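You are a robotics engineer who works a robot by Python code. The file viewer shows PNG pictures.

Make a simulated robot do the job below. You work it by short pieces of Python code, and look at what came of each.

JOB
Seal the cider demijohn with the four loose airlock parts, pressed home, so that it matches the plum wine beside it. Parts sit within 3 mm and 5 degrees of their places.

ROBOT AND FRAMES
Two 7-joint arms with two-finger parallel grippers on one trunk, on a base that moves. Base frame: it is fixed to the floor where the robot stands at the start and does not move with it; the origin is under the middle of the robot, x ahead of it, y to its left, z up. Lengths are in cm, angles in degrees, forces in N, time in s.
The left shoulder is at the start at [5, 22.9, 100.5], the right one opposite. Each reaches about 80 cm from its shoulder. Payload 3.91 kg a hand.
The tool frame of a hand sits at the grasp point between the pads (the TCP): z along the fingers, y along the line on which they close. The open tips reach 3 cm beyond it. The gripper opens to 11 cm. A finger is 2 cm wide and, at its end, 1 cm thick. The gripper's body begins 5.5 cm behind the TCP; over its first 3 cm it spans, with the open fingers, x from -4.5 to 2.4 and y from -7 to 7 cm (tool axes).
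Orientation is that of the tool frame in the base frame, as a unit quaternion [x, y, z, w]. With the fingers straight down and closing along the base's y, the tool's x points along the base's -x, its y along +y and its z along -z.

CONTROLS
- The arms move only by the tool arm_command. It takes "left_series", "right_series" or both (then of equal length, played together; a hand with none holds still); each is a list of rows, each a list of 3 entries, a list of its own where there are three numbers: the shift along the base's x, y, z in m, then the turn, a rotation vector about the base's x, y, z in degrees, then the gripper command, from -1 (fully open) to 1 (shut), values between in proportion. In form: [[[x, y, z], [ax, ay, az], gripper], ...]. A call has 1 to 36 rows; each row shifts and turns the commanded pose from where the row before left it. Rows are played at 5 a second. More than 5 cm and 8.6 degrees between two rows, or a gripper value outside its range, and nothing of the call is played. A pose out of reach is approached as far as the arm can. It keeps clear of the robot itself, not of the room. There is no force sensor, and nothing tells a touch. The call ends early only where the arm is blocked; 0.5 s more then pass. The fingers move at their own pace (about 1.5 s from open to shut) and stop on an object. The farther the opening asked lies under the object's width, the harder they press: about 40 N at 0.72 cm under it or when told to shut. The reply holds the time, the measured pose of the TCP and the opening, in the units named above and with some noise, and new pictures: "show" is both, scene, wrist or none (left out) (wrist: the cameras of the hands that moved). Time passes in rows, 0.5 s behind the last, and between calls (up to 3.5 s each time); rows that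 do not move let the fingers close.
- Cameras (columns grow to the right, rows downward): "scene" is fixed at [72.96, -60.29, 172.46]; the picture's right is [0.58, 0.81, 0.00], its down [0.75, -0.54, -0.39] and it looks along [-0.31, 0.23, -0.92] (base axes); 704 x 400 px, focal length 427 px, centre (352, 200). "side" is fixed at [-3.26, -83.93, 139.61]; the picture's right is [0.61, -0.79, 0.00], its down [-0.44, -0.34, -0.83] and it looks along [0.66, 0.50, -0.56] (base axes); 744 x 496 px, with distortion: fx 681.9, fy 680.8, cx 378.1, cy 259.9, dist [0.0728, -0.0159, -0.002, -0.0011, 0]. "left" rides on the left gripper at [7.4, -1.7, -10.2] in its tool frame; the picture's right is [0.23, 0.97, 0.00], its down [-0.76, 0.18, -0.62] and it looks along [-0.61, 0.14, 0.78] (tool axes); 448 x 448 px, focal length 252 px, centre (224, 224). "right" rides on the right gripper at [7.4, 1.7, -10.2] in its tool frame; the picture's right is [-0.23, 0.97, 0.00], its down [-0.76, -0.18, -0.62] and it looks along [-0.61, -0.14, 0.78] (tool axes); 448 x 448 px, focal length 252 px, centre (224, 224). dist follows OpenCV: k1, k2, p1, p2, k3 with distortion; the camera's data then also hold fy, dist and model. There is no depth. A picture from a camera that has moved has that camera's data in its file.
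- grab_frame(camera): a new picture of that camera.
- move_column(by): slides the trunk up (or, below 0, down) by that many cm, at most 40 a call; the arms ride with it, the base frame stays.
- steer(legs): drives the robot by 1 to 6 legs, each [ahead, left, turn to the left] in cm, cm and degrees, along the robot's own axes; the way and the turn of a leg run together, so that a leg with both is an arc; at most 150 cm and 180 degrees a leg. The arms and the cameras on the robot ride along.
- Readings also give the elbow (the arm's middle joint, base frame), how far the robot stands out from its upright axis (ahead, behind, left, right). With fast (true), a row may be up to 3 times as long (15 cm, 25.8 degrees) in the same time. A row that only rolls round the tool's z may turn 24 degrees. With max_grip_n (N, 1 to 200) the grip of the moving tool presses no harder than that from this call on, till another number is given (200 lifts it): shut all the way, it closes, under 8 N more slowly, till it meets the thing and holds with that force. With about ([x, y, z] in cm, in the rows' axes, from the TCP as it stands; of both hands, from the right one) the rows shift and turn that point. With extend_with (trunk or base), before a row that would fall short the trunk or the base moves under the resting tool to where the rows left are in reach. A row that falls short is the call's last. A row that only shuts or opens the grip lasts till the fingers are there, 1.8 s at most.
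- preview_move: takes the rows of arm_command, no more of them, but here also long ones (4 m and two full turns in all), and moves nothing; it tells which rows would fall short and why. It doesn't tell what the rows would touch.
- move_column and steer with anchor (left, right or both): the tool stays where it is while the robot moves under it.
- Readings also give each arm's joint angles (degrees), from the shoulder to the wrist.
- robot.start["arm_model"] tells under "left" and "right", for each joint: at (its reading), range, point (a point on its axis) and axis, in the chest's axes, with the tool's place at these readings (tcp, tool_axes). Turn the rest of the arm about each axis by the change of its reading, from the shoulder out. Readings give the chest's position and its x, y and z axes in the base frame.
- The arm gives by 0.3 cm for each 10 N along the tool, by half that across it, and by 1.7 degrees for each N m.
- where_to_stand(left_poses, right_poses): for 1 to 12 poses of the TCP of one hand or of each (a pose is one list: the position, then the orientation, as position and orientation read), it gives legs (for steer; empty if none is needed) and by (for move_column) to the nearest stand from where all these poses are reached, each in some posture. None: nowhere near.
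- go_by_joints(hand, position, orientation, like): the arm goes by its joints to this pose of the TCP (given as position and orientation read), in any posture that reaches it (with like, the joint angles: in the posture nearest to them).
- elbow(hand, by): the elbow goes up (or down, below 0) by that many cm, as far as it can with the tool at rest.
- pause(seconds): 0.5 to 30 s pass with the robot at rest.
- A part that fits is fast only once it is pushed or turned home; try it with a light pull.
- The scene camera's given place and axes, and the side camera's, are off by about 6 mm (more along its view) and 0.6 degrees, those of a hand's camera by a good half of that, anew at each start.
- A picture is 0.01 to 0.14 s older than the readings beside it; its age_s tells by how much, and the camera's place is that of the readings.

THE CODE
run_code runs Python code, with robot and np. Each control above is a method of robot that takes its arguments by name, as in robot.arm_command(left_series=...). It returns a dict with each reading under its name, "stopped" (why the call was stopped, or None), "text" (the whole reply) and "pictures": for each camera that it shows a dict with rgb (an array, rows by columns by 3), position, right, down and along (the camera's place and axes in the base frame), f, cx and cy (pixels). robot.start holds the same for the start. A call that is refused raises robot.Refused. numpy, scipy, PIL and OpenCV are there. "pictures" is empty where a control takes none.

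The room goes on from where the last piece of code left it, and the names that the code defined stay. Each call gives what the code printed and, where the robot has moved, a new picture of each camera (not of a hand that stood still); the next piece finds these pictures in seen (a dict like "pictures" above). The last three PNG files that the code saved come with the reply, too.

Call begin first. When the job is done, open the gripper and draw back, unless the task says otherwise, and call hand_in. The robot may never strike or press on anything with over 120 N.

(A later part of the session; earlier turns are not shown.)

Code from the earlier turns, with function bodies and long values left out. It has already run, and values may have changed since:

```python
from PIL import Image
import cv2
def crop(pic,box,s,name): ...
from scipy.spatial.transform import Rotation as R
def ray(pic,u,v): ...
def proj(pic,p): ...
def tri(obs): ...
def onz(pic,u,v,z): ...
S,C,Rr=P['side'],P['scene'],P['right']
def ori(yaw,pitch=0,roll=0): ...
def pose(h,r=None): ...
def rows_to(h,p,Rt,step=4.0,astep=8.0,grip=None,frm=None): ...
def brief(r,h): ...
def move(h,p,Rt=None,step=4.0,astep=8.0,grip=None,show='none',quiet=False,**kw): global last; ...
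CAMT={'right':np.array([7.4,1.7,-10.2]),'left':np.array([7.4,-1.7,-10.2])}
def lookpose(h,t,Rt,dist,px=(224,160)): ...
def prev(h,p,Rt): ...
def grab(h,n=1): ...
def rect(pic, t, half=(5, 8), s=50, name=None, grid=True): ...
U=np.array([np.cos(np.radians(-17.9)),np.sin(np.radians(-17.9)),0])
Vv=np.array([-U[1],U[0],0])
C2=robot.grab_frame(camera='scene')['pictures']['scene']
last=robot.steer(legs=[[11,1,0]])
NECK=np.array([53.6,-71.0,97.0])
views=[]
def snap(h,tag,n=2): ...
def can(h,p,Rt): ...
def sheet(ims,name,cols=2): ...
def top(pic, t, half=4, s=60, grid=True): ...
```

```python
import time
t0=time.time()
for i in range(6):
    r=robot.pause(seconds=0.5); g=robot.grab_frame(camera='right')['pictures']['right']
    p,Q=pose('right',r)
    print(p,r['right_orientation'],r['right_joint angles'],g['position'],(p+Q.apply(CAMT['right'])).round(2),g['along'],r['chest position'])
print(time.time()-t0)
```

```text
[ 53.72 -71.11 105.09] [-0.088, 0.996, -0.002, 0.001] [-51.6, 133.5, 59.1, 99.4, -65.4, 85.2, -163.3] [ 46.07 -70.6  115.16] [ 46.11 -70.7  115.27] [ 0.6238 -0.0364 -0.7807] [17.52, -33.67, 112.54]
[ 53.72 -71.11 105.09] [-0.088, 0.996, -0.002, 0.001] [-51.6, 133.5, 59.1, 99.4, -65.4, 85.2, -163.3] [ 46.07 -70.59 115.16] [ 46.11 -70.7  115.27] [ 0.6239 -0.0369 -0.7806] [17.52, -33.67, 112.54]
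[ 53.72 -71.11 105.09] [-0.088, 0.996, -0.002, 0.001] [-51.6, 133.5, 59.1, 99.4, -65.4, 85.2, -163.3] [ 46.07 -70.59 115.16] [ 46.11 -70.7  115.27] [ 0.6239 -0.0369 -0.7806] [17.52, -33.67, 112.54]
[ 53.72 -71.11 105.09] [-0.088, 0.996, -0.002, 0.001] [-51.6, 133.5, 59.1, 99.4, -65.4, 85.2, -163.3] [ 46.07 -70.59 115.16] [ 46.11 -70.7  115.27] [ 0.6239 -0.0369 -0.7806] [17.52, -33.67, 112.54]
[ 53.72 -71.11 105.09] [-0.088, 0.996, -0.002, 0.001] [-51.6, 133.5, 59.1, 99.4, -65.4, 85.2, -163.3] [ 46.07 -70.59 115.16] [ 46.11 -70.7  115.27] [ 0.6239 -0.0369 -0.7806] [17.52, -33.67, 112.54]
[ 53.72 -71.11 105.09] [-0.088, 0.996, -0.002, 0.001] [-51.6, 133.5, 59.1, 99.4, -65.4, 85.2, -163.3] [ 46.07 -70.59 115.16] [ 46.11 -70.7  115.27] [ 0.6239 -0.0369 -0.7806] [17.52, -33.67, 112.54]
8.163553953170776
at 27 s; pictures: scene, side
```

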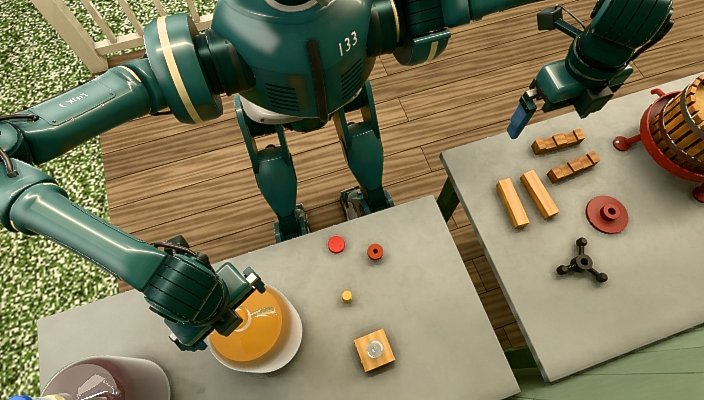

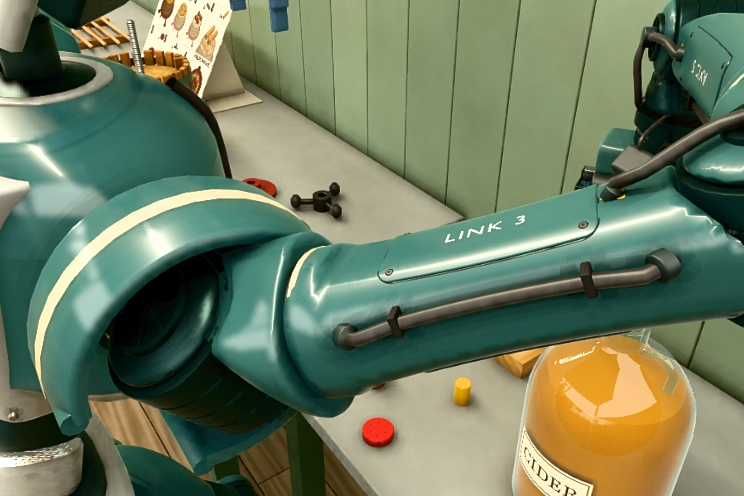

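```python
def camtool(v):
    Qi=v['Q'].inv(); return Qi.apply(v['position']-v['tcp']).round(2),Qi.apply(v['along']).round(4),Qi.apply(v['right']).round(4)
for v in views: print(camtool(v))
s=dict(robot.start['pictures']['right']); s['tcp'],s['Q']=pose('right',robot.start); print(camtool(s))
move('right',(55,-50,108),ori(-18))
snap('right','parts0')
for p,yaw,pitch in [((58,-44,90),-18,0),((56,-44,88),-70,0),((58,-44,90),20,0)]:
    Rt=ori(yaw,pitch)
    if can('right',p,Rt):
        r=move('right',p,Rt); snap('right','parts%d'%yaw); print(r['right_elbow'],r['chest position'])
sheet([v['rgb'] for v in views[4:]],'b.png')
```

```text
(array([  7.49,   1.78, -10.2 ]), array([-0.6092, -0.1405,  0.7805]), array([-0.226 ,  0.9741, -0.0011]))
(array([  7.45,   1.59, -10.09]), array([-0.6071, -0.1377,  0.7827]), array([-0.2239,  0.9746, -0.002 ]))
(array([  7.45,   1.73, -10.22]), array([-0.607 , -0.1428,  0.7817]), array([-0.227 ,  0.9739,  0.0016]))
(array([  7.42,   1.91, -10.14]), array([-0.6044, -0.1405,  0.7842]), array([-2.269e-01,  9.739e-01, -4.000e-04]))
(array([  7.45,   1.86, -10.06]), array([-0.6097, -0.1384,  0.7805]), array([-0.225 ,  0.9743, -0.003 ]))
right t 28.1 pos [ 54.49 -57.59 106.89] q [0.069, 0.998, -0.002, 0.0] open 10.99 J [-64.9, 146.6, 83.0, 101.9, -68.3, 92.8, -122.3] stopped None
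right hand would fall short: row 1, 2, 3, 4, 5, 6 (row 1: joint 1, 2 at its end (1 is at the shoulder); short by 3.2 cm and 1.0 degrees; another posture of the arm reaches the last pose; with extend_with the robot looks for a place from which the rows are in reach)
right hand would fall short: row 1, 2, 3, 4, 5, 6, 7, 8 (row 1: joint 1, 2 at its end (1 is at the shoulder); short by 2.0 cm and 5.0 degrees; another posture of the arm reaches the last pose; with extend_with the robot looks for a place from which the rows are in reach)
right hand would fall short: row 1, 2, 3, 4, 5, 6 (row 1: joint 1, 2 at its end (1 is at the shoulder); short by 3.2 cm and 4.0 degrees; another posture of the arm reaches the last pose; with extend_with the robot looks for a place from which the rows are in reach)
at 28 s; pictures: scene, right, side, b.png
```

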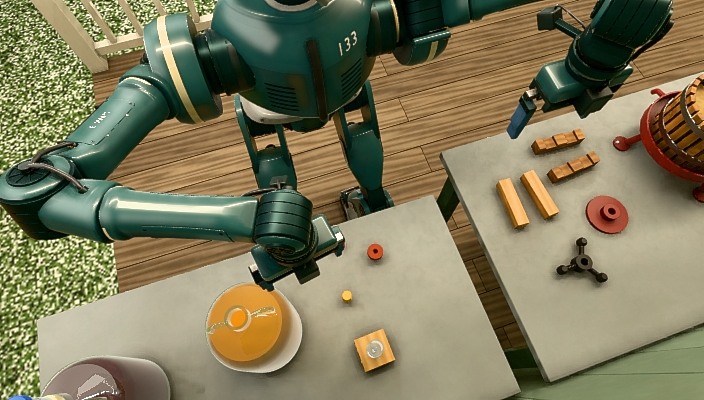

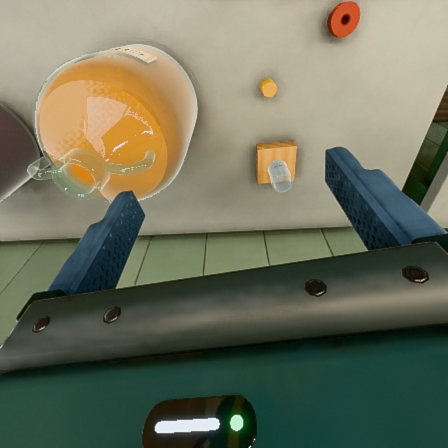

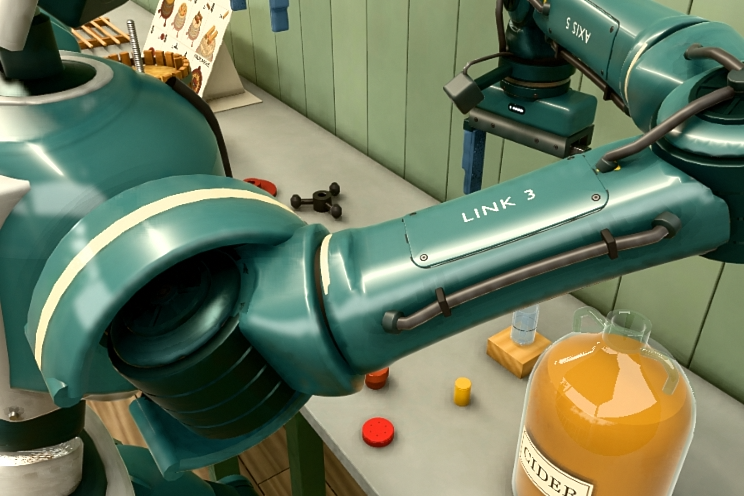

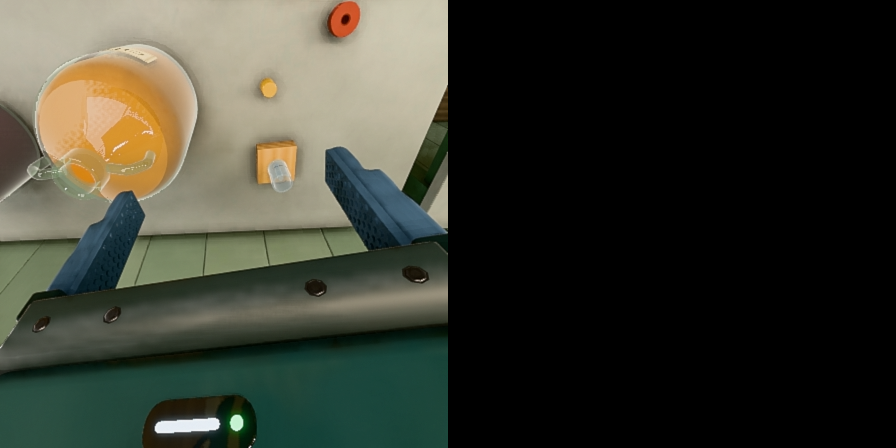

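```python
from scipy.optimize import least_squares
AM=robot.start['arm_model']
def fk(h,q,chest=None):
    m=AM[h]; Rm=np.eye(3); t=np.zeros(3); pts=[]
    for i in range(7):
        a=np.array(m['axis'][i]); c=np.array(m['point'][i])
        pts.append(Rm@c+t)
        Ri=R.from_rotvec(a/np.linalg.norm(a)*np.radians(q[i]-m['at'][i])).as_matrix()
        t=Rm@(c-Ri@c)+t; Rm=Rm@Ri
    p=Rm@np.array(m['tcp'])+t; T=Rm@np.array(m['tool_axes']).T
    cp,ca=chest if chest is not None else (np.array(last['chest position']),np.array(last['chest axes']).T)
    return ca@p+cp,R.from_matrix(ca@T),np.array(pts)@ca.T+cp
last=robot.pause(seconds=0.5)
print(fk('right',last['right_joint angles'])[0],last['right_position'],fk('right',last['right_joint angles'])[2][3],last['right_elbow'])
def ik(h,p,Rt,q0,chest=None,w=0.002):
    rg=np.array(AM[h]['range']); q0=np.clip(q0,rg[:,0]+1,rg[:,1]-1)
    def f(q):
        a,b,_=fk(h,q,chest); return np.r_[a-p,(b*Rt.inv()).as_rotvec()*20,w*(q-q0)]
    s=least_squares(f,q0,bounds=(rg[:,0],rg[:,1]))
    return s.x,np.linalg.norm(s.fun[:6])
def chest_at(dl,z,da=0):
    ca=np.array(last['chest axes']).T; cp=np.array(last['chest position'])+ca@[da,dl,0]; cp[2]=z; return cp,ca
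print('jar radius',np.linalg.norm(onz(C,302,332,69.5)[:2]-[53.3,-71.2]))
for dl,z in [(0,112),(10,112),(10,104),(14,108)]:
    print('--',dl,z)
    ch=chest_at(dl,z)
    for nm,pp,yaw in [('body',(71.1,-53.3,79),-18),('neck',(53.3,-71.2,100),-18),('neckhi',(53.3,-71.2,114),-18),('cap',(45.7,-45.8,72),-18),('bung',(53.2,-39.4,74),-18),('float',(57.85,-51.3,74),-18)]:
        q,e=ik('right',np.array(pp),ori(yaw),np.array([90,40,-70,90,-60,80,-110.]),ch)
        print(nm,q.round(),round(e,2),'elbow',fk('right',q,ch)[2][3].round())
```

```text
[ 54.69146862 -57.52607578 106.87310446] [54.54, -57.58, 106.88] [ 33.92301754 -79.14385809 123.73712933] [33.92, -79.1, 123.8]
jar radius 8.784378179472927
-- 0 112
body [  79.    2. -100.   47.  -91.   75. -134.] 0.0 elbow [ 45. -65. 106.]
neck [  95.   53.  -83.  103.  -85.   99. -129.] 0.0 elbow [ 27. -86. 114.]
neckhi [ 109.   46.  -78.   91.  -75.  115. -131.] 0.0 elbow [ 29. -84. 120.]
cap [  65.   20. -105.  109. -121.   77.  -84.] 0.0 elbow [ 38. -74.  99.]
bung [  72.    4. -105.   90. -109.   74.  -89.] 0.0 elbow [ 43. -66. 102.]
float [  73.   19. -103.   87. -106.   72. -107.] 0.0 elbow [ 40. -73. 103.]
-- 10 112
body [  79.   18.  -99.   60.  -93.   74. -137.] 0.0 elbow [ 44. -64. 106.]
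neck [  93.   64.  -81.   99.  -87.  101. -145.] 0.0 elbow [ 25. -78. 113.]
neckhi [ 115.   57.  -86.   87.  -77.  115. -147.] 0.0 elbow [ 27. -76. 120.]
cap [  62.   40. -103.  119. -125.   75.  -94.] 0.0 elbow [ 33. -72. 100.]
bung [  70.   23. -103.  105. -114.   75.  -93.] 0.0 elbow [ 41. -66. 101.]
float [  72.   35. -101.   96. -108.   71. -115.] 0.0 elbow [ 37. -71. 104.]
-- 10 104
body [  87.   21.  -96.   66.  -90.   82. -135.] 0.0 elbow [ 44. -65. 102.]
neck [ 101.   61.  -78.   93.  -83.  112. -145.] 0.0 elbow [ 26. -77. 108.]
neckhi [ 137.   48. -108.   74.  -65.  115. -154.] 0.0 elbow [ 26. -73. 120.]
cap [  71.   43.  -99.  128. -114.   82.  -92.] 0.0 elbow [ 34. -73.  96.]
bung [  79.   25.  -99.  112. -105.   81.  -91.] 0.0 elbow [ 42. -67.  98.]
float [  80.   38.  -97.  103. -101.   79. -114.] 0.0 elbow [ 37. -72.  99.]
-- 14 108
body [  83.   25.  -97.   66.  -92.   78. -138.] 0.0 elbow [ 43. -63. 104.]
neck [  97.   66.  -79.   93.  -86.  107. -152.] 0.0 elbow [ 25. -74. 110.]
neckhi [ 129.   56. -102.   77.  -73.  115. -157.] 0.0 elbow [ 26. -72. 120.]
cap [  66.   50. -100.  126. -121.   77.  -99.] 0.0 elbow [ 31. -71.  99.]
bung [  73.   32. -101.  113. -111.   78.  -95.] 0.0 elbow [ 40. -66. 100.]
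float [  75.   43.  -98.  101. -105.   74. -119.] 0.0 elbow [ 36. -70. 102.]
at 29 s; pictures: scene, side
```

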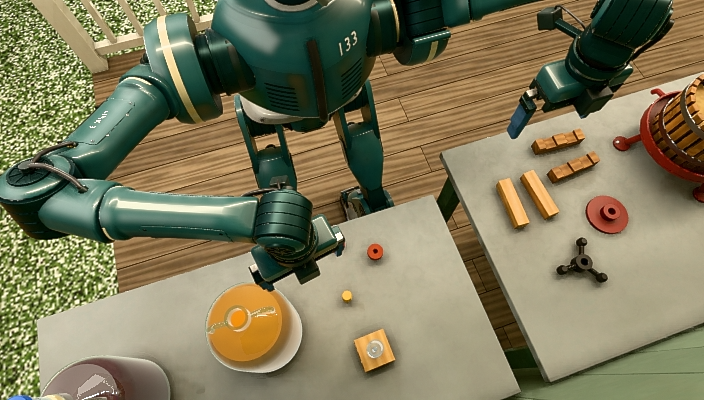

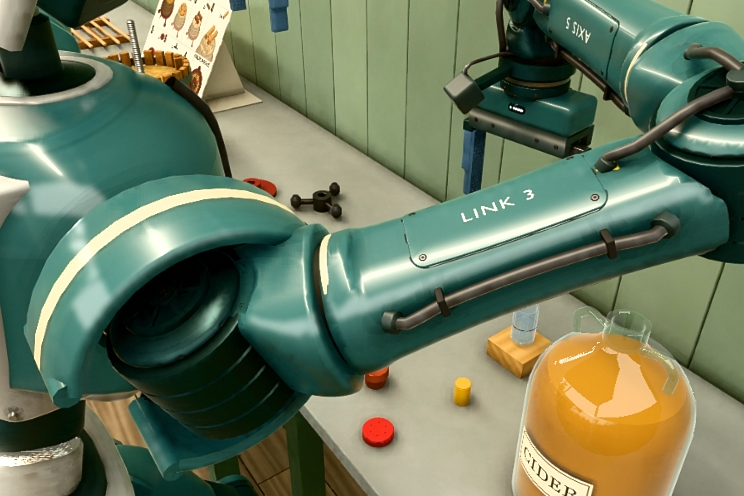

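```python
for dl,z in [(0,112),(-8,112),(-14,112),(-14,118)]:
    print('--',dl,z)
    ch=chest_at(dl,z)
    for nm,pp,yaw in [('body',(71.1,-53.3,79),-18),('neck',(53.3,-71.2,100),-18),('neck',(53.3,-71.2,100),-108),('neckhi',(53.3,-71.2,114),-63),('cap',(45.7,-45.8,72),-18),('cap',(45.7,-45.8,72),-108),('bung',(53.2,-39.4,74),-63),('float',(57.85,-51.3,74),-63)]:
        q,e=ik('left',np.array(pp),ori(yaw),np.array([110,20,-80,80,100,-95,60.]),ch)
        print(nm,yaw,q.round(),round(e,2),'elbow',fk('left',q,ch)[2][3].round())
    for yaw,pit in [(-18,45),(10,45),(27,45)]:
        Rt=ori(yaw,pit); p=lookpose('right',(53.3,-71.2,101),Rt,25,px=(224,190))
        q,e=ik('right',p,Rt,np.array([0,110,15,120,-110,70,-110.]),ch)
        print('cam',yaw,p.round(),q.round(),round(e,2),'elbow',fk('right',q,ch)[2][3].round(),'wrist',fk('right',q,ch)[2][5].round())
```

```text
-- 0 112
body -18 [ 77.  -8. -97.  35.  87. -77.  44.] 0.0 elbow [ 56. -28. 105.]
neck -18 [100. -23. -90.  49.  99. -84.  72.] 4.52 elbow [ 51. -35. 117.]
neck -108 [100. -23. -90.  49.  99. -84. -18.] 4.52 elbow [ 51. -35. 117.]
neckhi -63 [118. -23. -90.  43. 115. -90.  23.] 5.91 elbow [ 48. -34. 125.]
cap -18 [  67.    9. -107.  101.   63.  -75.   99.] 0.0 elbow [ 57. -19.  99.]
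cap -108 [  76.    5. -117.  101.   70.  -66.   13.] 0.0 elbow [ 58. -22. 104.]
bung -63 [  76.   23. -110.  106.   69.  -69.   44.] 0.0 elbow [ 59. -12. 104.]
float -63 [  75.    2. -106.   74.   79.  -70.   31.] 0.0 elbow [ 58. -23. 103.]
cam -18 [ 43. -67. 105.] [ -13.  120.   34.  144.  -94.   63. -105.] 4.25 elbow [ 12. -84. 128.] wrist [ 34. -64. 122.]
cam 10 [ 42. -72. 105.] [  -9.   68.   39.  144.  -94.   82. -164.] 0.0 elbow [  6. -85. 101.] wrist [ 28. -74. 119.]
cam 27 [ 42. -75. 105.] [  19.   56.   23.  134.  -90.  103. -172.] 4.47 elbow [ 14. -84.  97.] wrist [ 31. -78. 121.]
-- -8 112
body -18 [ 78.   8. -98.  52.  86. -76.  46.] 0.0 elbow [ 56. -28. 106.]
neck -18 [ 99. -20. -89.  49.  98. -94.  69.] 0.0 elbow [ 50. -41. 117.]
neck -108 [ 98. -20. -87.  49.  96. -95. -21.] 0.0 elbow [ 50. -41. 116.]
neckhi -63 [ 118.  -23.  -90.   36.  114. -102.   17.] 0.94 elbow [ 46. -42. 125.]
cap -18 [  66.   24. -107.  112.   59.  -75.   95.] 0.0 elbow [ 55. -19. 100.]
cap -108 [  78.   19. -120.  112.   65.  -64.   11.] 0.0 elbow [ 57. -22. 105.]
bung -63 [  77.   37. -112.  112.   67.  -67.   37.] 0.0 elbow [ 56. -12. 105.]
float -63 [  76.   16. -107.   86.   77.  -69.   29.] 0.0 elbow [ 57. -23. 104.]
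cam -18 [ 43. -67. 105.] [-23. 146.  50. 144. -95.  60. -76.] 3.15 elbow [ 19. -83. 136.] wrist [ 34. -62. 121.]
cam 10 [ 42. -72. 105.] [  -8.  104.   26.  144.  -90.   52. -143.] 2.21 elbow [  6. -94. 120.] wrist [ 31. -76. 120.]
cam 27 [ 42. -75. 105.] [  19.   67.    9.  139.  -90.   81. -172.] 0.51 elbow [ 10. -94. 101.] wrist [ 30. -81. 119.]
-- -14 112
body -18 [ 79.  17. -98.  59.  86. -75.  43.] 0.0 elbow [ 55. -29. 106.]
neck -18 [ 99.  -7. -89.  67.  99. -93.  73.] 0.0 elbow [ 52. -41. 117.]
neck -108 [ 98.  -7. -87.  67.  96. -95. -16.] 0.0 elbow [ 52. -41. 116.]
neckhi -63 [ 112.  -12.  -80.   51.  104. -108.   22.] 0.0 elbow [ 49. -43. 124.]
cap -18 [  66.   36. -108.  117.   57.  -73.   90.] 0.0 elbow [ 53. -18. 101.]
cap -108 [  79.   30. -123.  117.   61.  -62.    7.] 0.0 elbow [ 55. -21. 106.]
bung -63 [  77.   48. -113.  115.   67.  -65.   29.] 0.0 elbow [ 52. -12. 106.]
float -63 [  77.   26. -107.   92.   76.  -68.   25.] 0.0 elbow [ 55. -24. 105.]
cam -18 [ 43. -67. 105.] [ -66.  147.   90.  144. -108.   97.  -70.] 0.98 elbow [ 30. -92. 123.] wrist [ 31. -63. 119.]
cam 10 [ 42. -72. 105.] [ -21.  126.   39.  144.  -95.   42. -121.] 2.61 elbow [ 12. -96. 129.] wrist [ 31. -75. 120.]
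cam 27 [ 42. -75. 105.] [ -16.  108.   28.  142.  -85.   39. -159.] 0.0 elbow [  6. -99. 122.] wrist [ 30. -82. 119.]
-- -14 118
body -18 [ 73.  13. -99.  51.  85. -70.  40.] 0.0 elbow [ 54. -31. 109.]
neck -18 [ 93.  -6. -93.  68.  94. -88.  74.] 0.0 elbow [ 53. -41. 120.]
neck -108 [ 93.  -6. -92.  68.  93. -89. -16.] 0.0 elbow [ 53. -41. 119.]
neckhi -63 [ 106.   -9.  -83.   60.  102. -102.   26.] 0.0 elbow [ 51. -42. 127.]
cap -18 [  60.   33. -110.  108.   51.  -67.   88.] 0.0 elbow [ 52. -19. 104.]
cap -108 [  73.   27. -127.  108.   57.  -56.    7.] 0.0 elbow [ 55. -23. 109.]
bung -63 [  71.   44. -116.  107.   62.  -58.   29.] 0.0 elbow [ 52. -14. 110.]
float -63 [  71.   23. -110.   84.   73.  -62.   24.] 0.0 elbow [ 54. -25. 108.]
cam -18 [ 43. -67. 105.] [ -66.  147.   75.  144. -117.   87.  -67.] 2.52 elbow [ 30. -92. 129.] wrist [ 33. -64. 120.]
cam 10 [ 42. -72. 105.] [ -32.  129.   33.  144. -116.   36. -108.] 3.69 elbow [ 16. -96. 134.] wrist [ 33. -76. 120.]
cam 27 [ 42. -75. 105.] [ -22.  113.   18.  144. -105.   28. -148.] 0.11 elbow [  8. -99. 129.] wrist [ 31. -82. 119.]
at 29 s; pictures: none, as the robot has not moved
```

```python
def chest_uv(u,v,hd,z):
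    cp=u*U+v*Vv; cp[2]=z; return cp,R.from_euler('z',hd,degrees=True).as_matrix()
print('now',np.array(last['chest position'])@U,np.array(last['chest position'])@Vv)
for u,v,hd,z in [(24,-36,-35,114),(24,-40,-30,114),(22,-36,-45,114)]:
    print('--',u,v,hd,z)
    ch=chest_uv(u,v,hd,z)
    for nm,pp,yaw in [('body',(71.1,-53.3,79),-95),('neck',(53.3,-71.2,100),-95),('neckhi',(53.3,-71.2,114),-95),('cap',(45.7,-45.8,72),-95),('bung',(53.2,-39.4,74),-95),('bung',(53.2,-39.4,74),-5),('float',(57.85,-51.3,74),-95)]:
        q,e=ik('left',np.array(pp),ori(yaw),np.array([110,20,-80,80,100,-95,60.]),ch)
        print(nm,yaw,q.round(),round(e,2),'elbow',fk('left',q,ch)[2][3].round())
    for yaw,pit in [(-18,45),(-5,45),(10,45)]:
        Rt=ori(yaw,pit); p=lookpose('right',(53.3,-71.2,101),Rt,25,px=(224,190))
        q,e=ik('right',p,Rt,np.array([0,110,15,120,-110,70,-110.]),ch)
        print('cam',yaw,p.round(),q.round(),round(e,2),'elbow',fk('right',q,ch)[2][3].round(),'wrist',fk('right',q,ch)[2][5].round())
```

```text
now 27.08783337656842 -26.570537874933315
-- 24 -36 -35 114
body -95 [ 78.  35. -99.  68.  86. -71. -25.] 0.0 elbow [ 59. -27. 108.]
neck -95 [ 96.   8. -89.  72.  95. -93.   3.] 0.0 elbow [ 56. -41. 117.]
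neckhi -95 [ 108.    4.  -81.   60.  101. -107.   -1.] 0.0 elbow [ 53. -43. 124.]
cap -95 [  74.   41. -121.  118.   56.  -62.   29.] 0.0 elbow [ 59. -23. 106.]
bung -95 [  77.   59. -119.  118.   62.  -59.    9.] 0.0 elbow [ 58. -14. 109.]
bung -5 [  67.   61. -107.  118.   60.  -64.   96.] 0.0 elbow [ 56. -13. 107.]
float -95 [  76.   39. -111.   96.   75.  -63.    2.] 0.0 elbow [ 59. -25. 107.]
cam -18 [ 43. -67. 105.] [ -66.  147.   79.  136. -120.   73.  -87.] 1.6 elbow [ 14. -90. 125.] wrist [ 29. -64. 119.]
cam -5 [ 42. -69. 105.] [ -45.  147.   56.  136. -119.   46.  -91.] 0.0 elbow [ 10. -87. 132.] wrist [ 28. -68. 119.]
cam 10 [ 42. -72. 105.] [ -37.  141.   42.  132. -109.   24. -120.] 0.0 elbow [  6. -88. 133.] wrist [ 28. -74. 119.]
-- 24 -40 -30 114
body -95 [ 77.  32. -99.  64.  87. -71. -31.] 0.0 elbow [ 57. -29. 108.]
neck -95 [ 96.   9. -89.  74.  95. -93.   1.] 0.0 elbow [ 54. -41. 117.]
neckhi -95 [ 108.    4.  -81.   62.  101. -107.   -4.] 0.0 elbow [ 52. -43. 124.]
cap -95 [  75.   43. -122.  118.   57.  -61.   22.] 0.0 elbow [ 56. -22. 107.]
bung -95 [  78.   59. -119.  116.   64.  -58.    0.] 0.0 elbow [ 54. -14. 109.]
bung -5 [  68.   61. -107.  116.   63.  -63.   88.] 0.0 elbow [ 53. -13. 107.]
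float -95 [  76.   39. -110.   94.   76.  -62.   -4.] 0.0 elbow [ 56. -25. 107.]
cam -18 [ 43. -67. 105.] [ -66.  147.   81.  138. -119.   76.  -82.] 2.87 elbow [ 17. -93. 125.] wrist [ 29. -66. 119.]
cam -5 [ 42. -69. 105.] [ -51.  147.   65.  138. -119.   58.  -87.] 0.0 elbow [ 14. -92. 130.] wrist [ 28. -68. 119.]
cam 10 [ 42. -72. 105.] [ -37.  142.   45.  136. -116.   31. -106.] 0.0 elbow [  9. -92. 133.] wrist [ 28. -74. 119.]
-- 22 -36 -45 114
body -95 [  77.   49. -100.   74.   87.  -69.  -24.] 0.0 elbow [ 60. -27. 109.]
neck -95 [ 96.  23. -90.  80.  95. -94.   7.] 0.0 elbow [ 58. -42. 117.]
neckhi -95 [ 107.   19.  -82.   69.  101. -108.    3.] 0.0 elbow [ 55. -43. 123.]
cap -95 [  72.   54. -121.  122.   53.  -60.   32.] 0.0 elbow [ 60. -24. 107.]
bung -95 [  75.   73. -119.  121.   60.  -57.    9.] 0.0 elbow [ 57. -15. 110.]
bung -5 [  67.   74. -110.  121.   59.  -59.   97.] 0.0 elbow [ 57. -14. 109.]
float -95 [  76.   53. -111.  101.   74.  -60.    4.] 0.0 elbow [ 60. -26. 108.]
cam -18 [ 43. -67. 105.] [ -66.  147.   77.  130. -120.   54.  -98.] 5.88 elbow [  4. -89. 125.] wrist [ 25. -69. 119.]
cam -5 [ 42. -69. 105.] [ -66.  147.   75.  126. -117.   49. -112.] 2.3 elbow [  4. -89. 125.] wrist [ 27. -70. 119.]
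cam 10 [ 42. -72. 105.] [ -60.  147.   66.  119. -100.   34. -139.] 0.0 elbow [  3. -88. 127.] wrist [ 28. -74. 119.]
at 29 s; pictures: none, as the robot has not moved
```

```python
ch=chest_uv(24,-36,-35,114)
for seed in ([40,40,-30,120,-30,60,-60.],[20,30,0,130,60,-60,60.],[30,60,-20,130,-100,80,-150.],[30,30,-20,130,100,-80,30.]):
  print(seed)
  for yaw,pit in [(-18,45),(-5,45),(10,45)]:
        Rt=ori(yaw,pit); p=lookpose('right',(53.3,-71.2,101),Rt,25,px=(224,190))
        q,e=ik('right',p,Rt,np.array(seed),ch)
        print('cam',yaw,p.round(),q.round(),round(e,2),'elbow',fk('right',q,ch)[2][3].round(),'wrist',fk('right',q,ch)[2][5].round())
```

```text
[40, 40, -30, 120, -30, 60, -60.0]
cam -18 [ 43. -67. 105.] [  89.   28.  -78.  134. -128.   96.  -96.] 0.0 elbow [ 19. -90. 114.] wrist [ 30. -62. 119.]
cam -5 [ 42. -69. 105.] [  79.   38.  -68.  136. -126.   87. -118.] 0.0 elbow [ 13. -92. 110.] wrist [ 28. -68. 119.]
cam 10 [ 42. -72. 105.] [  70.   47.  -57.  132. -114.   75. -145.] 0.0 elbow [  8. -93. 107.] wrist [ 28. -74. 119.]
[20, 30, 0, 130, 60, -60, 60.0]
cam -18 [ 43. -67. 105.] [  63.   17.  -56.  134.   36. -115.   63.] 0.0 elbow [ 21. -85. 101.] wrist [ 30. -62. 119.]
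cam -5 [ 42. -69. 105.] [  55.   24.  -44.  136.   43. -106.   45.] 0.0 elbow [ 16. -86.  98.] wrist [ 28. -68. 119.]
cam 10 [ 42. -72. 105.] [ 50.  32. -34. 132.  58. -94.  24.] 0.0 elbow [ 12. -88.  98.] wrist [ 28. -74. 119.]
[30, 60, -20, 130, -100, 80, -150.0]
cam -18 [ 43. -67. 105.] [  63.   17.  -56.  134. -144.  115. -117.] 0.0 elbow [ 21. -85. 101.] wrist [ 30. -62. 119.]
cam -5 [ 42. -69. 105.] [  58.   27.  -47.  136. -135.  103. -132.] 0.0 elbow [ 16. -88. 100.] wrist [ 28. -68. 119.]
cam 10 [ 42. -72. 105.] [  54.   36.  -39.  132. -120.   90. -153.] 0.0 elbow [ 11. -90. 100.] wrist [ 28. -74. 119.]
[30, 30, -20, 130, 100, -80, 30.0]
cam -18 [ 43. -67. 105.] [  63.   17.  -56.  134.   36. -115.   63.] 0.0 elbow [ 21. -85. 101.] wrist [ 30. -62. 119.]
cam -5 [ 42. -69. 105.] [  56.   25.  -45.  136.   44. -105.   46.] 0.0 elbow [ 16. -87.  99.] wrist [ 28. -68. 119.]
cam 10 [ 42. -72. 105.] [ 52.  34. -36. 132.  59. -93.  25.] 0.0 elbow [ 11. -89.  99.] wrist [ 28. -74. 119.]
at 29 s; pictures: none, as the robot has not moved
```

```python
move('right',(48,-72,118),ori(-18,15))
move('right',(42,-74,121),ori(-10,30))
last=robot.steer(legs=[[-3,-9,0],[0,0,-17]]); print(last['text'])
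print(np.array(last['chest position'])@U,np.array(last['chest position'])@Vv)
```

```text
right t 30.1 pos [ 47.98 -72.07 118.07] q [0.157, 0.979, -0.019, 0.126] open 10.99 J [-38.3, 122.3, 72.7, 107.4, -67.3, 98.0, -131.4] stopped None
right t 31.1 pos [ 41.85 -73.73 120.86] q [0.082, 0.962, -0.024, 0.259] open 10.99 J [-28.9, 106.2, 77.3, 120.2, -71.2, 97.7, -139.7] stopped None
clock: 33.5
left_position: [58.6, -35.04, 118.04]
left_orientation: [0.295, 0.955, 0.0, 0.0]
left_opening: 10.98
left_joint angles: [138.2, 63.8, -101.3, 105.9, 120.4, -114.6, 46.7]
left_elbow: [52.74, -8.88, 123.82]
right_position: [23.83, -86.38, 120.88]
right_orientation: [0.221, 0.94, -0.06, 0.251]
right_opening: 10.99
right_joint angles: [-28.9, 106.3, 77.2, 120.1, -71.1, 97.8, -139.7]
right_elbow: [-8.67, -90.02, 121.33]
trunk travel left (down, up): [-34.4, 15.9]
robot x, y, heading: [11.98, -41.4, -34.4]
stands out: [40.1, 29.5, 56.4, 58.6]
chest position: [11.79, -41.11, 112.44]
chest axes: [[0.8257, -0.5642, 0.0], [0.5642, 0.8257, -0.0004], [0.0002, 0.0003, 1.0]]
23.854728579488643 -35.49631141962398
at 34 s; pictures: scene, right, left, side
```

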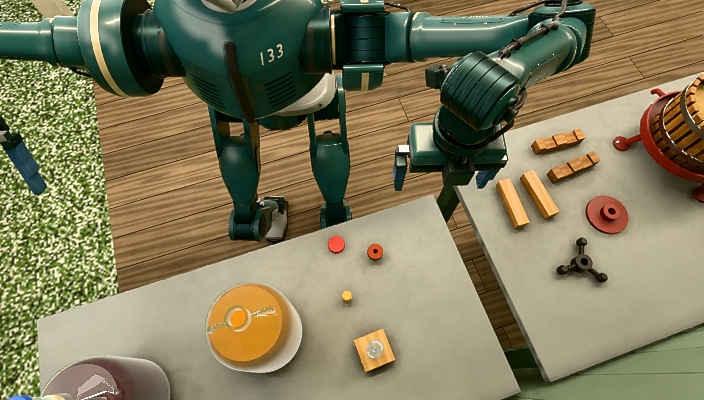

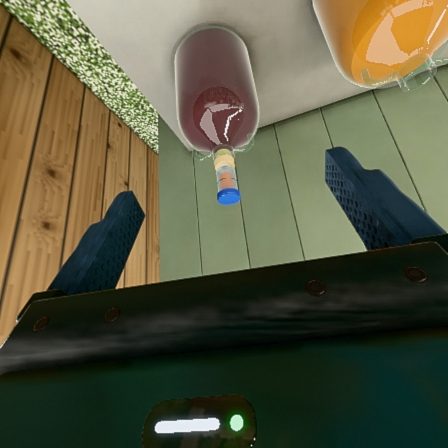

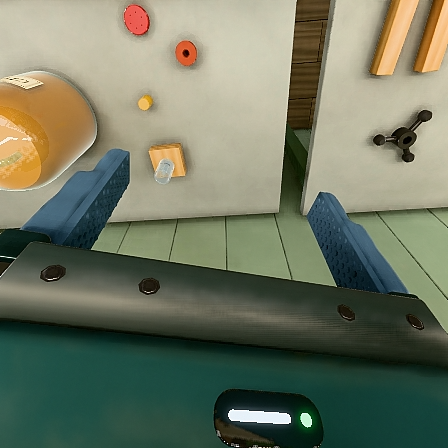

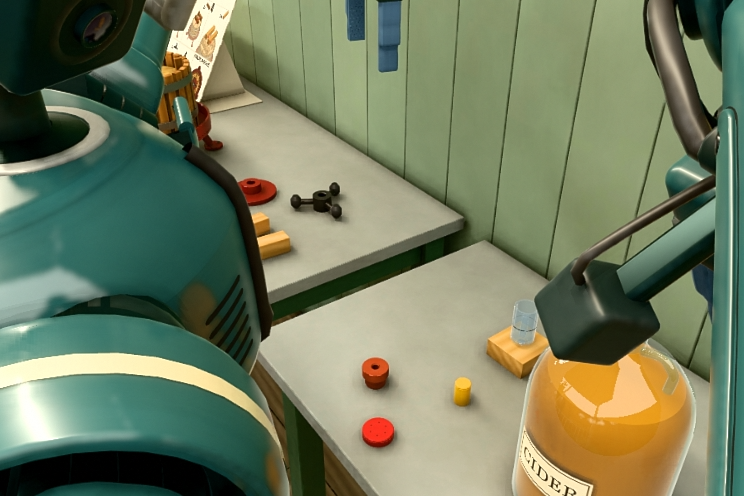

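```python
p=np.array([25,-88,119.]);Rt=ori(-20,40)
q,e=ik('right',p,Rt,np.array([80,50,-65,120,-110,80,-130.])); print(q.round(),e)
q0=np.array(last['right_joint angles'])
for s in np.linspace(0,1,7): 
    a,b,c=fk('right',q0+(q-q0)*s); print(a.round(),c[3].round())
last=robot.go_by_joints(hand='right',position=list(p),orientation=list(Rt.as_quat()),like=list(q)); print(last['text'])
```

```text
[  96.   80.  -47.  125.  -82.   95. -146.] 0.0006600864129341004
[ 24. -86. 121.] [ -9. -90. 122.]
[ 21. -89. 121.] [-12. -89. 120.]
[ 19. -91. 120.] [-14. -88. 118.]
[ 19. -91. 119.] [-14. -89. 115.]
[ 20. -91. 118.] [-13. -90. 113.]
[ 23. -90. 118.] [-11. -91. 113.]
[ 25. -88. 119.] [ -8. -92. 115.]
clock: 38.0
left_position: [58.57, -35.08, 118.06]
left_orientation: [0.296, 0.955, 0.001, 0.0]
left_opening: 10.98
left_joint angles: [138.5, 63.8, -101.7, 106.0, 120.5, -114.4, 46.6]
left_elbow: [52.74, -8.88, 123.82]
right_position: [25.01, -88.0, 119.04]
right_orientation: [0.162, 0.926, -0.059, 0.335]
right_opening: 10.99
right_joint angles: [93.2, 79.0, -43.7, 125.1, -82.2, 96.4, -146.6]
right_elbow: [-8.1, -92.05, 114.06]
trunk travel left (down, up): [-34.4, 15.9]
robot x, y, heading: [11.97, -41.41, -34.5]
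stands out: [41.5, 29.5, 56.4, 59.8]
chest position: [11.77, -41.13, 112.48]
chest axes: [[0.8254, -0.5645, 0.0001], [0.5645, 0.8254, 0.0], [0.0, 0.0001, 1.0]]
at 38 s; pictures: scene, right, side
```

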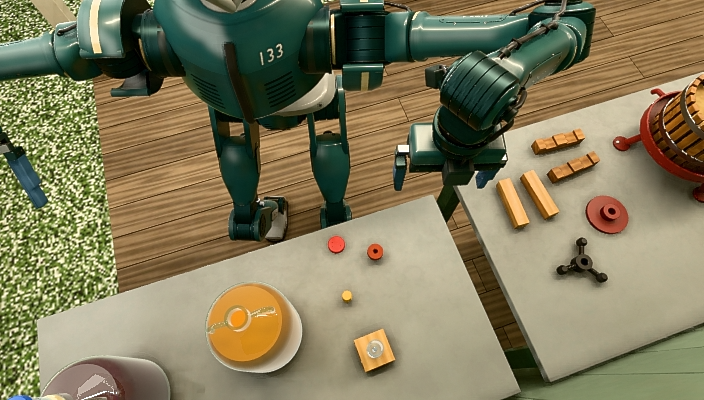

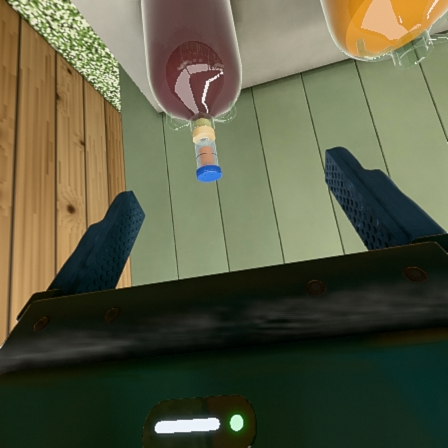

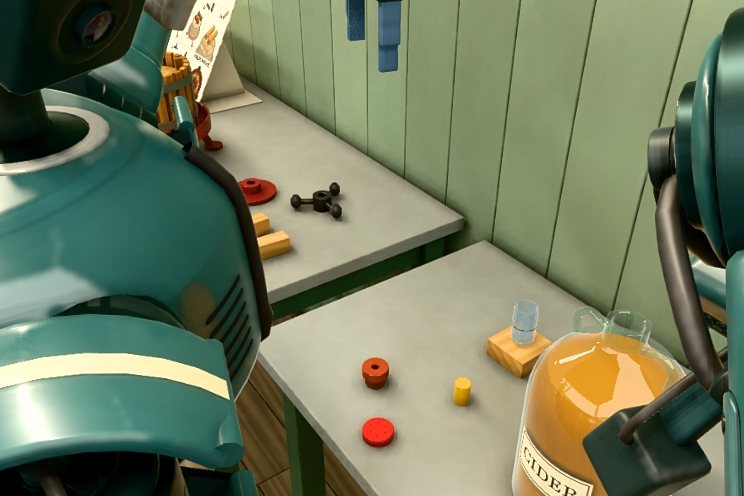

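```python
def go(h,p,Rt,**k):
    if can(h,p,Rt): return move(h,p,Rt,**k)
    print('SKIPPED',p); return None
n0=len(views)
for p,yaw,pitch in [((55,-40,100),-35,0),((54,-42,86),-20,0),((55,-44,86),-65,0),((55,-46,86),-110,0),((56,-46,87),-155,0),((56,-44,98),-110,0),((56,-40,84),-95,20),((50,-41,84),-20,20)]:
    r=go('left',p,ori(yaw,pitch))
    if r: snap('left','parts%d'%yaw); print('   elbow',r['left_elbow'],r['chest position'])
sheet([v['rgb'][:300] for v in views[n0:]],'b.png',3)
```

```text
left t 39.6 pos [ 55.2  -40.02 100.04] q [0.3, 0.954, -0.002, -0.002] open 10.98 J [120.3, 64.9, -110.3, 126.5, 104.7, -88.6, 58.7] stopped None
   elbow [55.09, -9.72, 119.24] [11.78, -41.14, 112.39]
left t 41.0 pos [ 53.8  -41.9   85.99] q [0.172, 0.985, 0.002, 0.002] open 10.98 J [104.5, 57.3, -122.3, 126.5, 84.1, -69.6, 82.6] stopped None
   elbow [57.79, -14.3, 115.89] [11.88, -41.13, 112.31]
left t 42.8 pos [ 55.2  -44.    85.96] q [0.539, 0.842, 0.001, 0.001] open 10.98 J [103.3, 53.4, -121.1, 121.5, 86.0, -68.6, 35.8] stopped None
   elbow [58.52, -16.55, 116.07] [11.87, -41.14, 112.53]
left t 44.4 pos [ 54.86 -45.91  85.92] q [0.82, 0.572, 0.001, -0.001] open 10.98 J [103.9, 49.5, -120.8, 119.6, 88.1, -68.3, -7.9] stopped None
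   elbow [58.97, -18.34, 116.29] [11.78, -41.01, 112.13]
left t 46.0 pos [ 56.1  -45.99  86.87] q [0.976, 0.217, 0.001, -0.001] open 10.98 J [105.6, 49.8, -120.7, 117.7, 90.4, -69.0, -55.4] stopped None
   elbow [58.91, -18.3, 116.71] [11.77, -40.99, 112.17]
left t 47.7 pos [ 55.95 -44.05  98.31] q [0.817, 0.577, -0.001, 0.0] open 10.98 J [119.2, 56.2, -114.4, 121.5, 104.0, -82.2, -14.3] stopped None
   elbow [56.77, -14.07, 120.65] [11.85, -41.13, 112.29]
left t 48.9 pos [ 56.15 -39.92  83.67] q [0.728, 0.663, -0.128, 0.118] open 10.98 J [98.6, 75.8, -123.6, 126.4, 79.7, -48.7, -10.3] stopped None
   elbow [53.69, -5.56, 112.75] [11.82, -41.0, 112.6]
left t 51.2 pos [ 49.95 -41.11  84.09] q [0.17, 0.97, -0.03, 0.171] open 10.98 J [86.4, 59.0, -114.6, 143.7, 46.3, -80.7, 106.7] stopped None
   elbow [57.81, -13.72, 110.45] [11.84, -41.15, 112.13]
at 51 s; pictures: scene, left, side, b.png
```

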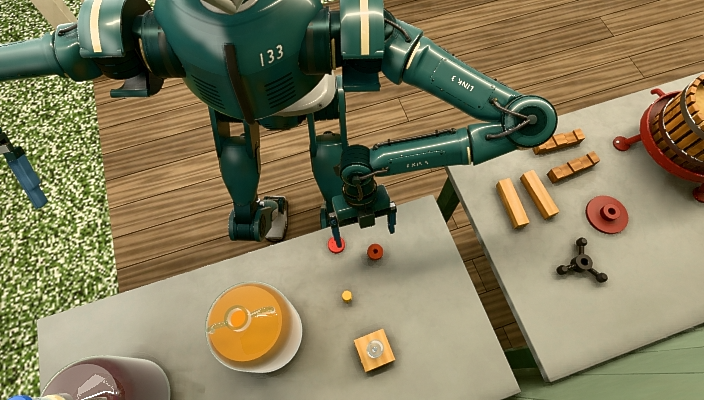

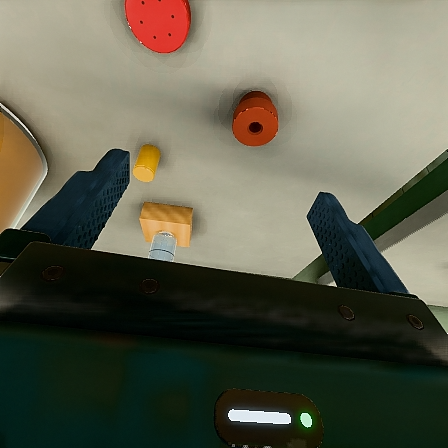

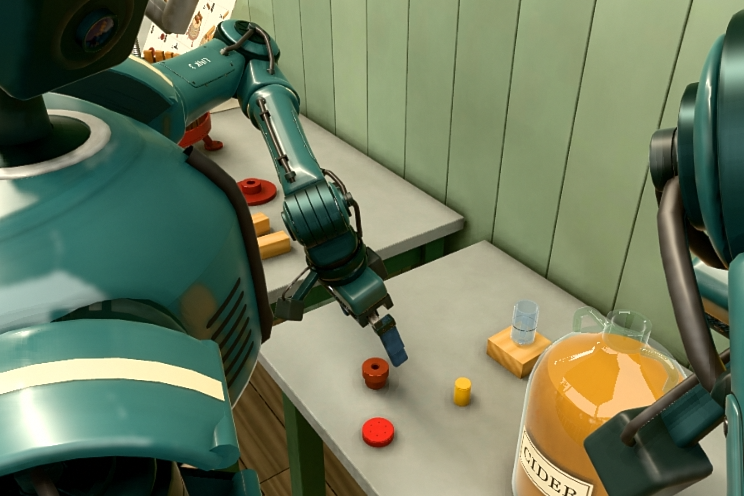

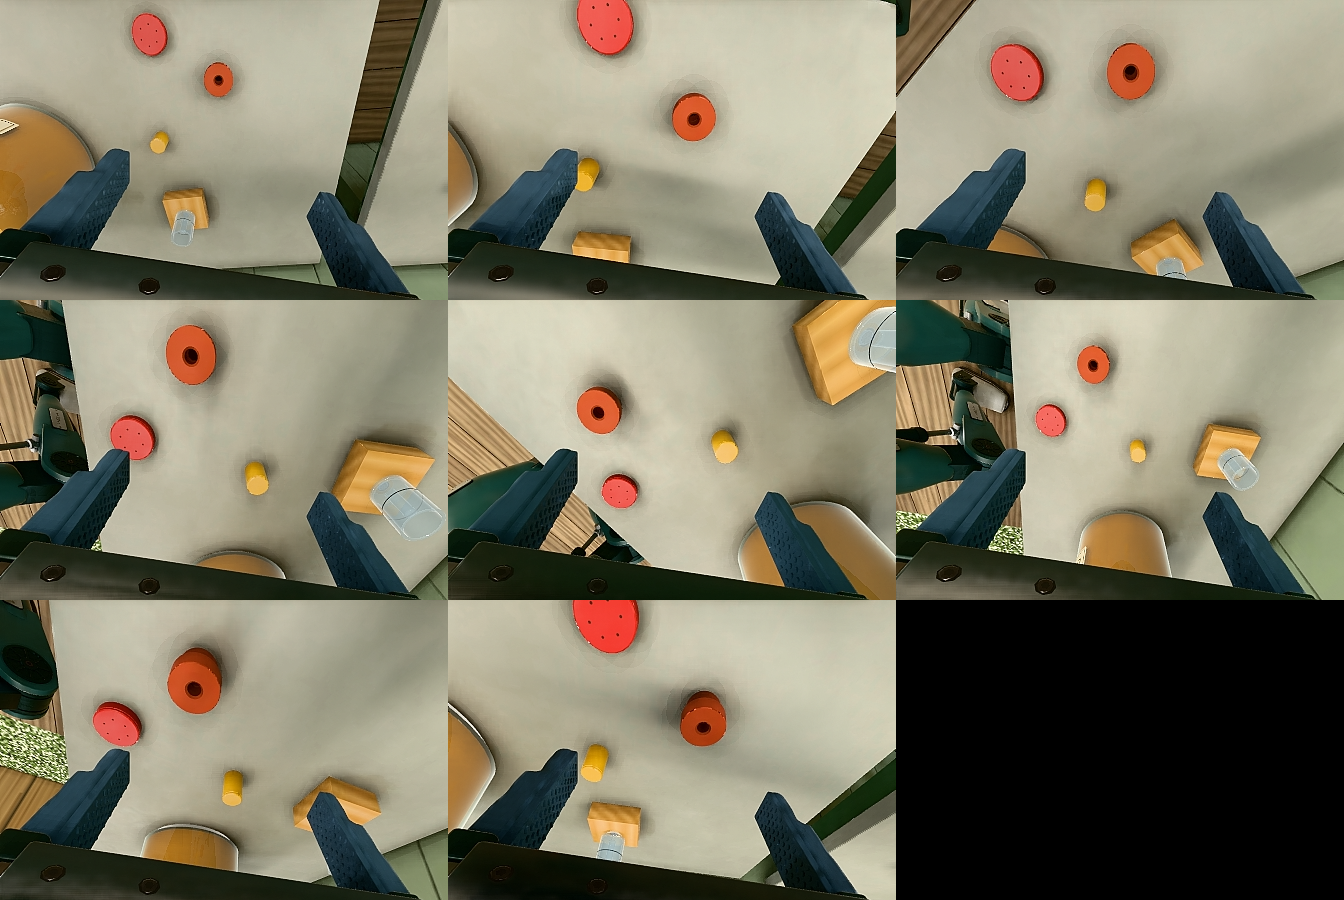

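```python
LV=views[n0:]
TH=np.linspace(0,2*np.pi,32,endpoint=False); NN=np.stack([np.cos(TH),np.sin(TH)],1)
def corr(pic,c):
    # c: shift (cm) and turn (deg) of the camera in its own axes
    M=np.stack([pic['right'],pic['down'],pic['along']],1); u_,_,vt=np.linalg.svd(M); M=u_@vt
    o=dict(pic); o['position']=pic['position']+M@c[:3]; M=M@R.from_rotvec(c[3:6],degrees=True).as_matrix()
    o['right'],o['down'],o['along']=M.T; return o
def circ(c,r,n=72):
    a=np.linspace(0,2*np.pi,n,endpoint=False); return np.array(c)+r*np.stack([np.cos(a),np.sin(a),0*a],1)
def outline(pic,cen,kind,rad=50):
    u,v=proj(pic,cen); S_=4
    im=cv2.resize(pic['rgb'].astype(np.float32),None,fx=S_,fy=S_,interpolation=cv2.INTER_LINEAR)
    r_,g_,b_=im[...,0],im[...,1],im[...,2]
    m=((r_-g_)/(r_+g_+20)>0.22) if kind=='red' else (((r_-b_)/(r_+b_+20)>0.30))
    cs,_=cv2.findContours(m.astype(np.uint8),cv2.RETR_EXTERNAL,cv2.CHAIN_APPROX_NONE)
    best=max(cs,key=lambda c:cv2.pointPolygonTest(c,(float(u*S_),float(v*S_)),True))
    return (best[:,0]+0.5)/S_
obs=[]
guess={'bung':(53.2,-39.4,72),'cap':(45.7,-45.8,70),'float':(57.85,-51.3,71.5)}
skip={(1,'cap'),(7,'cap'),(1,'float'),(3,'cap')}
for i,v in enumerate(LV):
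    for k,g in guess.items():
        if (i,k) in skip: continue
        c=outline(v,g,'yel' if k=='float' else 'red'); obs.append((i,k,(c@NN.T).max(0),c))
def model(k,x):
    zt=x[6]
    if k=='bung':
        X,Y,z,r,rp=x[7:12]; return np.vstack([circ((X,Y,z),r),circ((X,Y,z-1.45),r),circ((X,Y,zt),rp)])
    if k=='cap':
        X,Y,z,r=x[12:16]; return np.vstack([circ((X,Y,z),r),circ((X,Y,zt),r)])
    X,Y,z,r=x[16:20]; return np.vstack([circ((X,Y,z),r),circ((X,Y,zt),r)])
def res(x):
    cv=[corr(v,x[:6]) for v in LV]
    return np.concatenate([(proj(cv[i],model(k,x))@NN.T).max(0)-h for i,k,h,_ in obs]+[x[:3]/0.3*0.5,x[3:6]/0.35*0.5])
x0=np.r_[np.zeros(6),69,53.2,-39.4,72.3,1.8,1.3,45.7,-45.8,70.4,2,57.85,-51.3,72.5,1.0]
s=least_squares(res,x0,loss='soft_l1',f_scale=0.5); x=s.x
np.set_printoptions(suppress=True,precision=3,linewidth=150)
print(x[:6],x[6]);print(x[7:12],x[12:16],x[16:20])
rr=s.fun[:-6].reshape(-1,32)
for (i,k,_,_),e in zip(obs,rr): print(i,k,'rms %.2f'%e.std(),'shift',(2*e@NN/32).round(2),'size %.2f'%e.mean())
CL=x[:6].copy(); XP=x.copy()
```

```text
[-0.228 -0.315  0.156  0.033  0.269  0.293] 69.79052669661309
[ 53.032 -39.881  72.825   1.884   1.428] [ 45.535 -46.102  70.741   2.118] [ 57.595 -51.543  73.108   1.127]
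0 bung rms 0.23 shift [-0.04  0.25] size 0.09
0 cap rms 0.25 shift [-0.25  0.03] size -0.01
0 float rms 0.45 shift [0.09 0.57] size -0.11
1 bung rms 0.33 shift [ 0.25 -0.31] size 0.12
2 bung rms 0.67 shift [-0.75  0.54] size -0.19
2 cap rms 0.34 shift [-0.39 -0.01] size -0.02
2 float rms 0.27 shift [-0.31  0.08] size -0.22
3 bung rms 0.19 shift [ 0.1  -0.17] size -0.12
3 float rms 0.27 shift [0.32 0.04] size -0.07
4 bung rms 0.32 shift [-0.29 -0.18] size 0.08
4 cap rms 0.41 shift [-0.38 -0.39] size 0.04
4 float rms 0.54 shift [-0.64  0.13] size 0.19
5 bung rms 0.25 shift [ 0.25 -0.11] size -0.03
5 cap rms 0.34 shift [ 0.24 -0.37] size 0.07
5 float rms 0.35 shift [0.25 0.09] size 0.12
6 bung rms 0.58 shift [0.23 0.76] size -0.08
6 cap rms 0.28 shift [0.22 0.17] size -0.04
6 float rms 0.28 shift [0.02 0.34] size -0.02
7 bung rms 1.50 shift [ 1.51 -1.47] size 0.33
7 float rms 0.56 shift [ 0.25 -0.72] size 0.18
at 51 s; pictures: none, as the robot has not moved
```

```python
def model2(k,x):
    zt=x[6]
    if k=='bung':
        X,Y,z,r,rp=x[7:12]; return np.vstack([circ((X,Y,z),r),circ((X,Y,z-x[22]),r),circ((X,Y,zt),rp)])
    return model(k,x)
def res2(x):
    cv=[corr(v,x[:6]) for v in LV]
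    return np.concatenate([(proj(cv[i],model2(k,x))@NN.T).max(0)+(x[21] if k=='float' else x[20])-h for i,k,h,_ in obs]+[x[:3]/0.3*0.5,x[3:6]/0.35*0.5,[(x[22]-1.45)*10]])
s=least_squares(res2,np.r_[x,0.5,0.5,1.45],loss='soft_l1',f_scale=0.5); x2=s.x
print(x2[:6],x2[6]);print(x2[7:12],x2[12:16],x2[16:20],x2[20:])
rr=s.fun[:-7].reshape(-1,32)
print([ (i,k,round(e.std(),2)) for (i,k,_,_),e in zip(obs,rr)])
CL=x2[:6].copy()
B=x2[7:10]
ims=[]
for i in (2,3,6,7):
    v=corr(LV[i],CL); ims.append(top(v,B,3,80))
sheet(ims,'a.png')
v=corr(LV[7],CL); v6=corr(LV[6],CL)
sheet([rect(v,(B[0],B[1],71.5),(3,4),70),rect(v6,(x2[16],x2[17],71.5),(3,4),70),rect(corr(LV[3],CL),(71,-53.6,75),(3.5,7),50)],'b.png',3)
```

```text
[-0.23  -0.304  0.13   0.029  0.285  0.273] 69.80668179157652
[ 53.029 -39.88   72.827   1.902   1.458] [ 45.534 -46.105  70.764   2.135] [ 57.602 -51.551  73.102   1.082] [-0.16   0.403  1.368]
[(0, 'bung', np.float64(0.22)), (0, 'cap', np.float64(0.24)), (0, 'float', np.float64(0.45)), (1, 'bung', np.float64(0.3)), (2, 'bung', np.float64(0.67)), (2, 'cap', np.float64(0.34)), (2, 'float', np.float64(0.26)), (3, 'bung', np.float64(0.18)), (3, 'float', np.float64(0.27)), (4, 'bung', np.float64(0.32)), (4, 'cap', np.float64(0.42)), (4, 'float', np.float64(0.53)), (5, 'bung', np.float64(0.23)), (5, 'cap', np.float64(0.34)), (5, 'float', np.float64(0.35)), (6, 'bung', np.float64(0.55)), (6, 'cap', np.float64(0.31)), (6, 'float', np.float64(0.28)), (7, 'bung', np.float64(1.51)), (7, 'float', np.float64(0.56))]
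at 51 s; pictures: a.png, b.png
```

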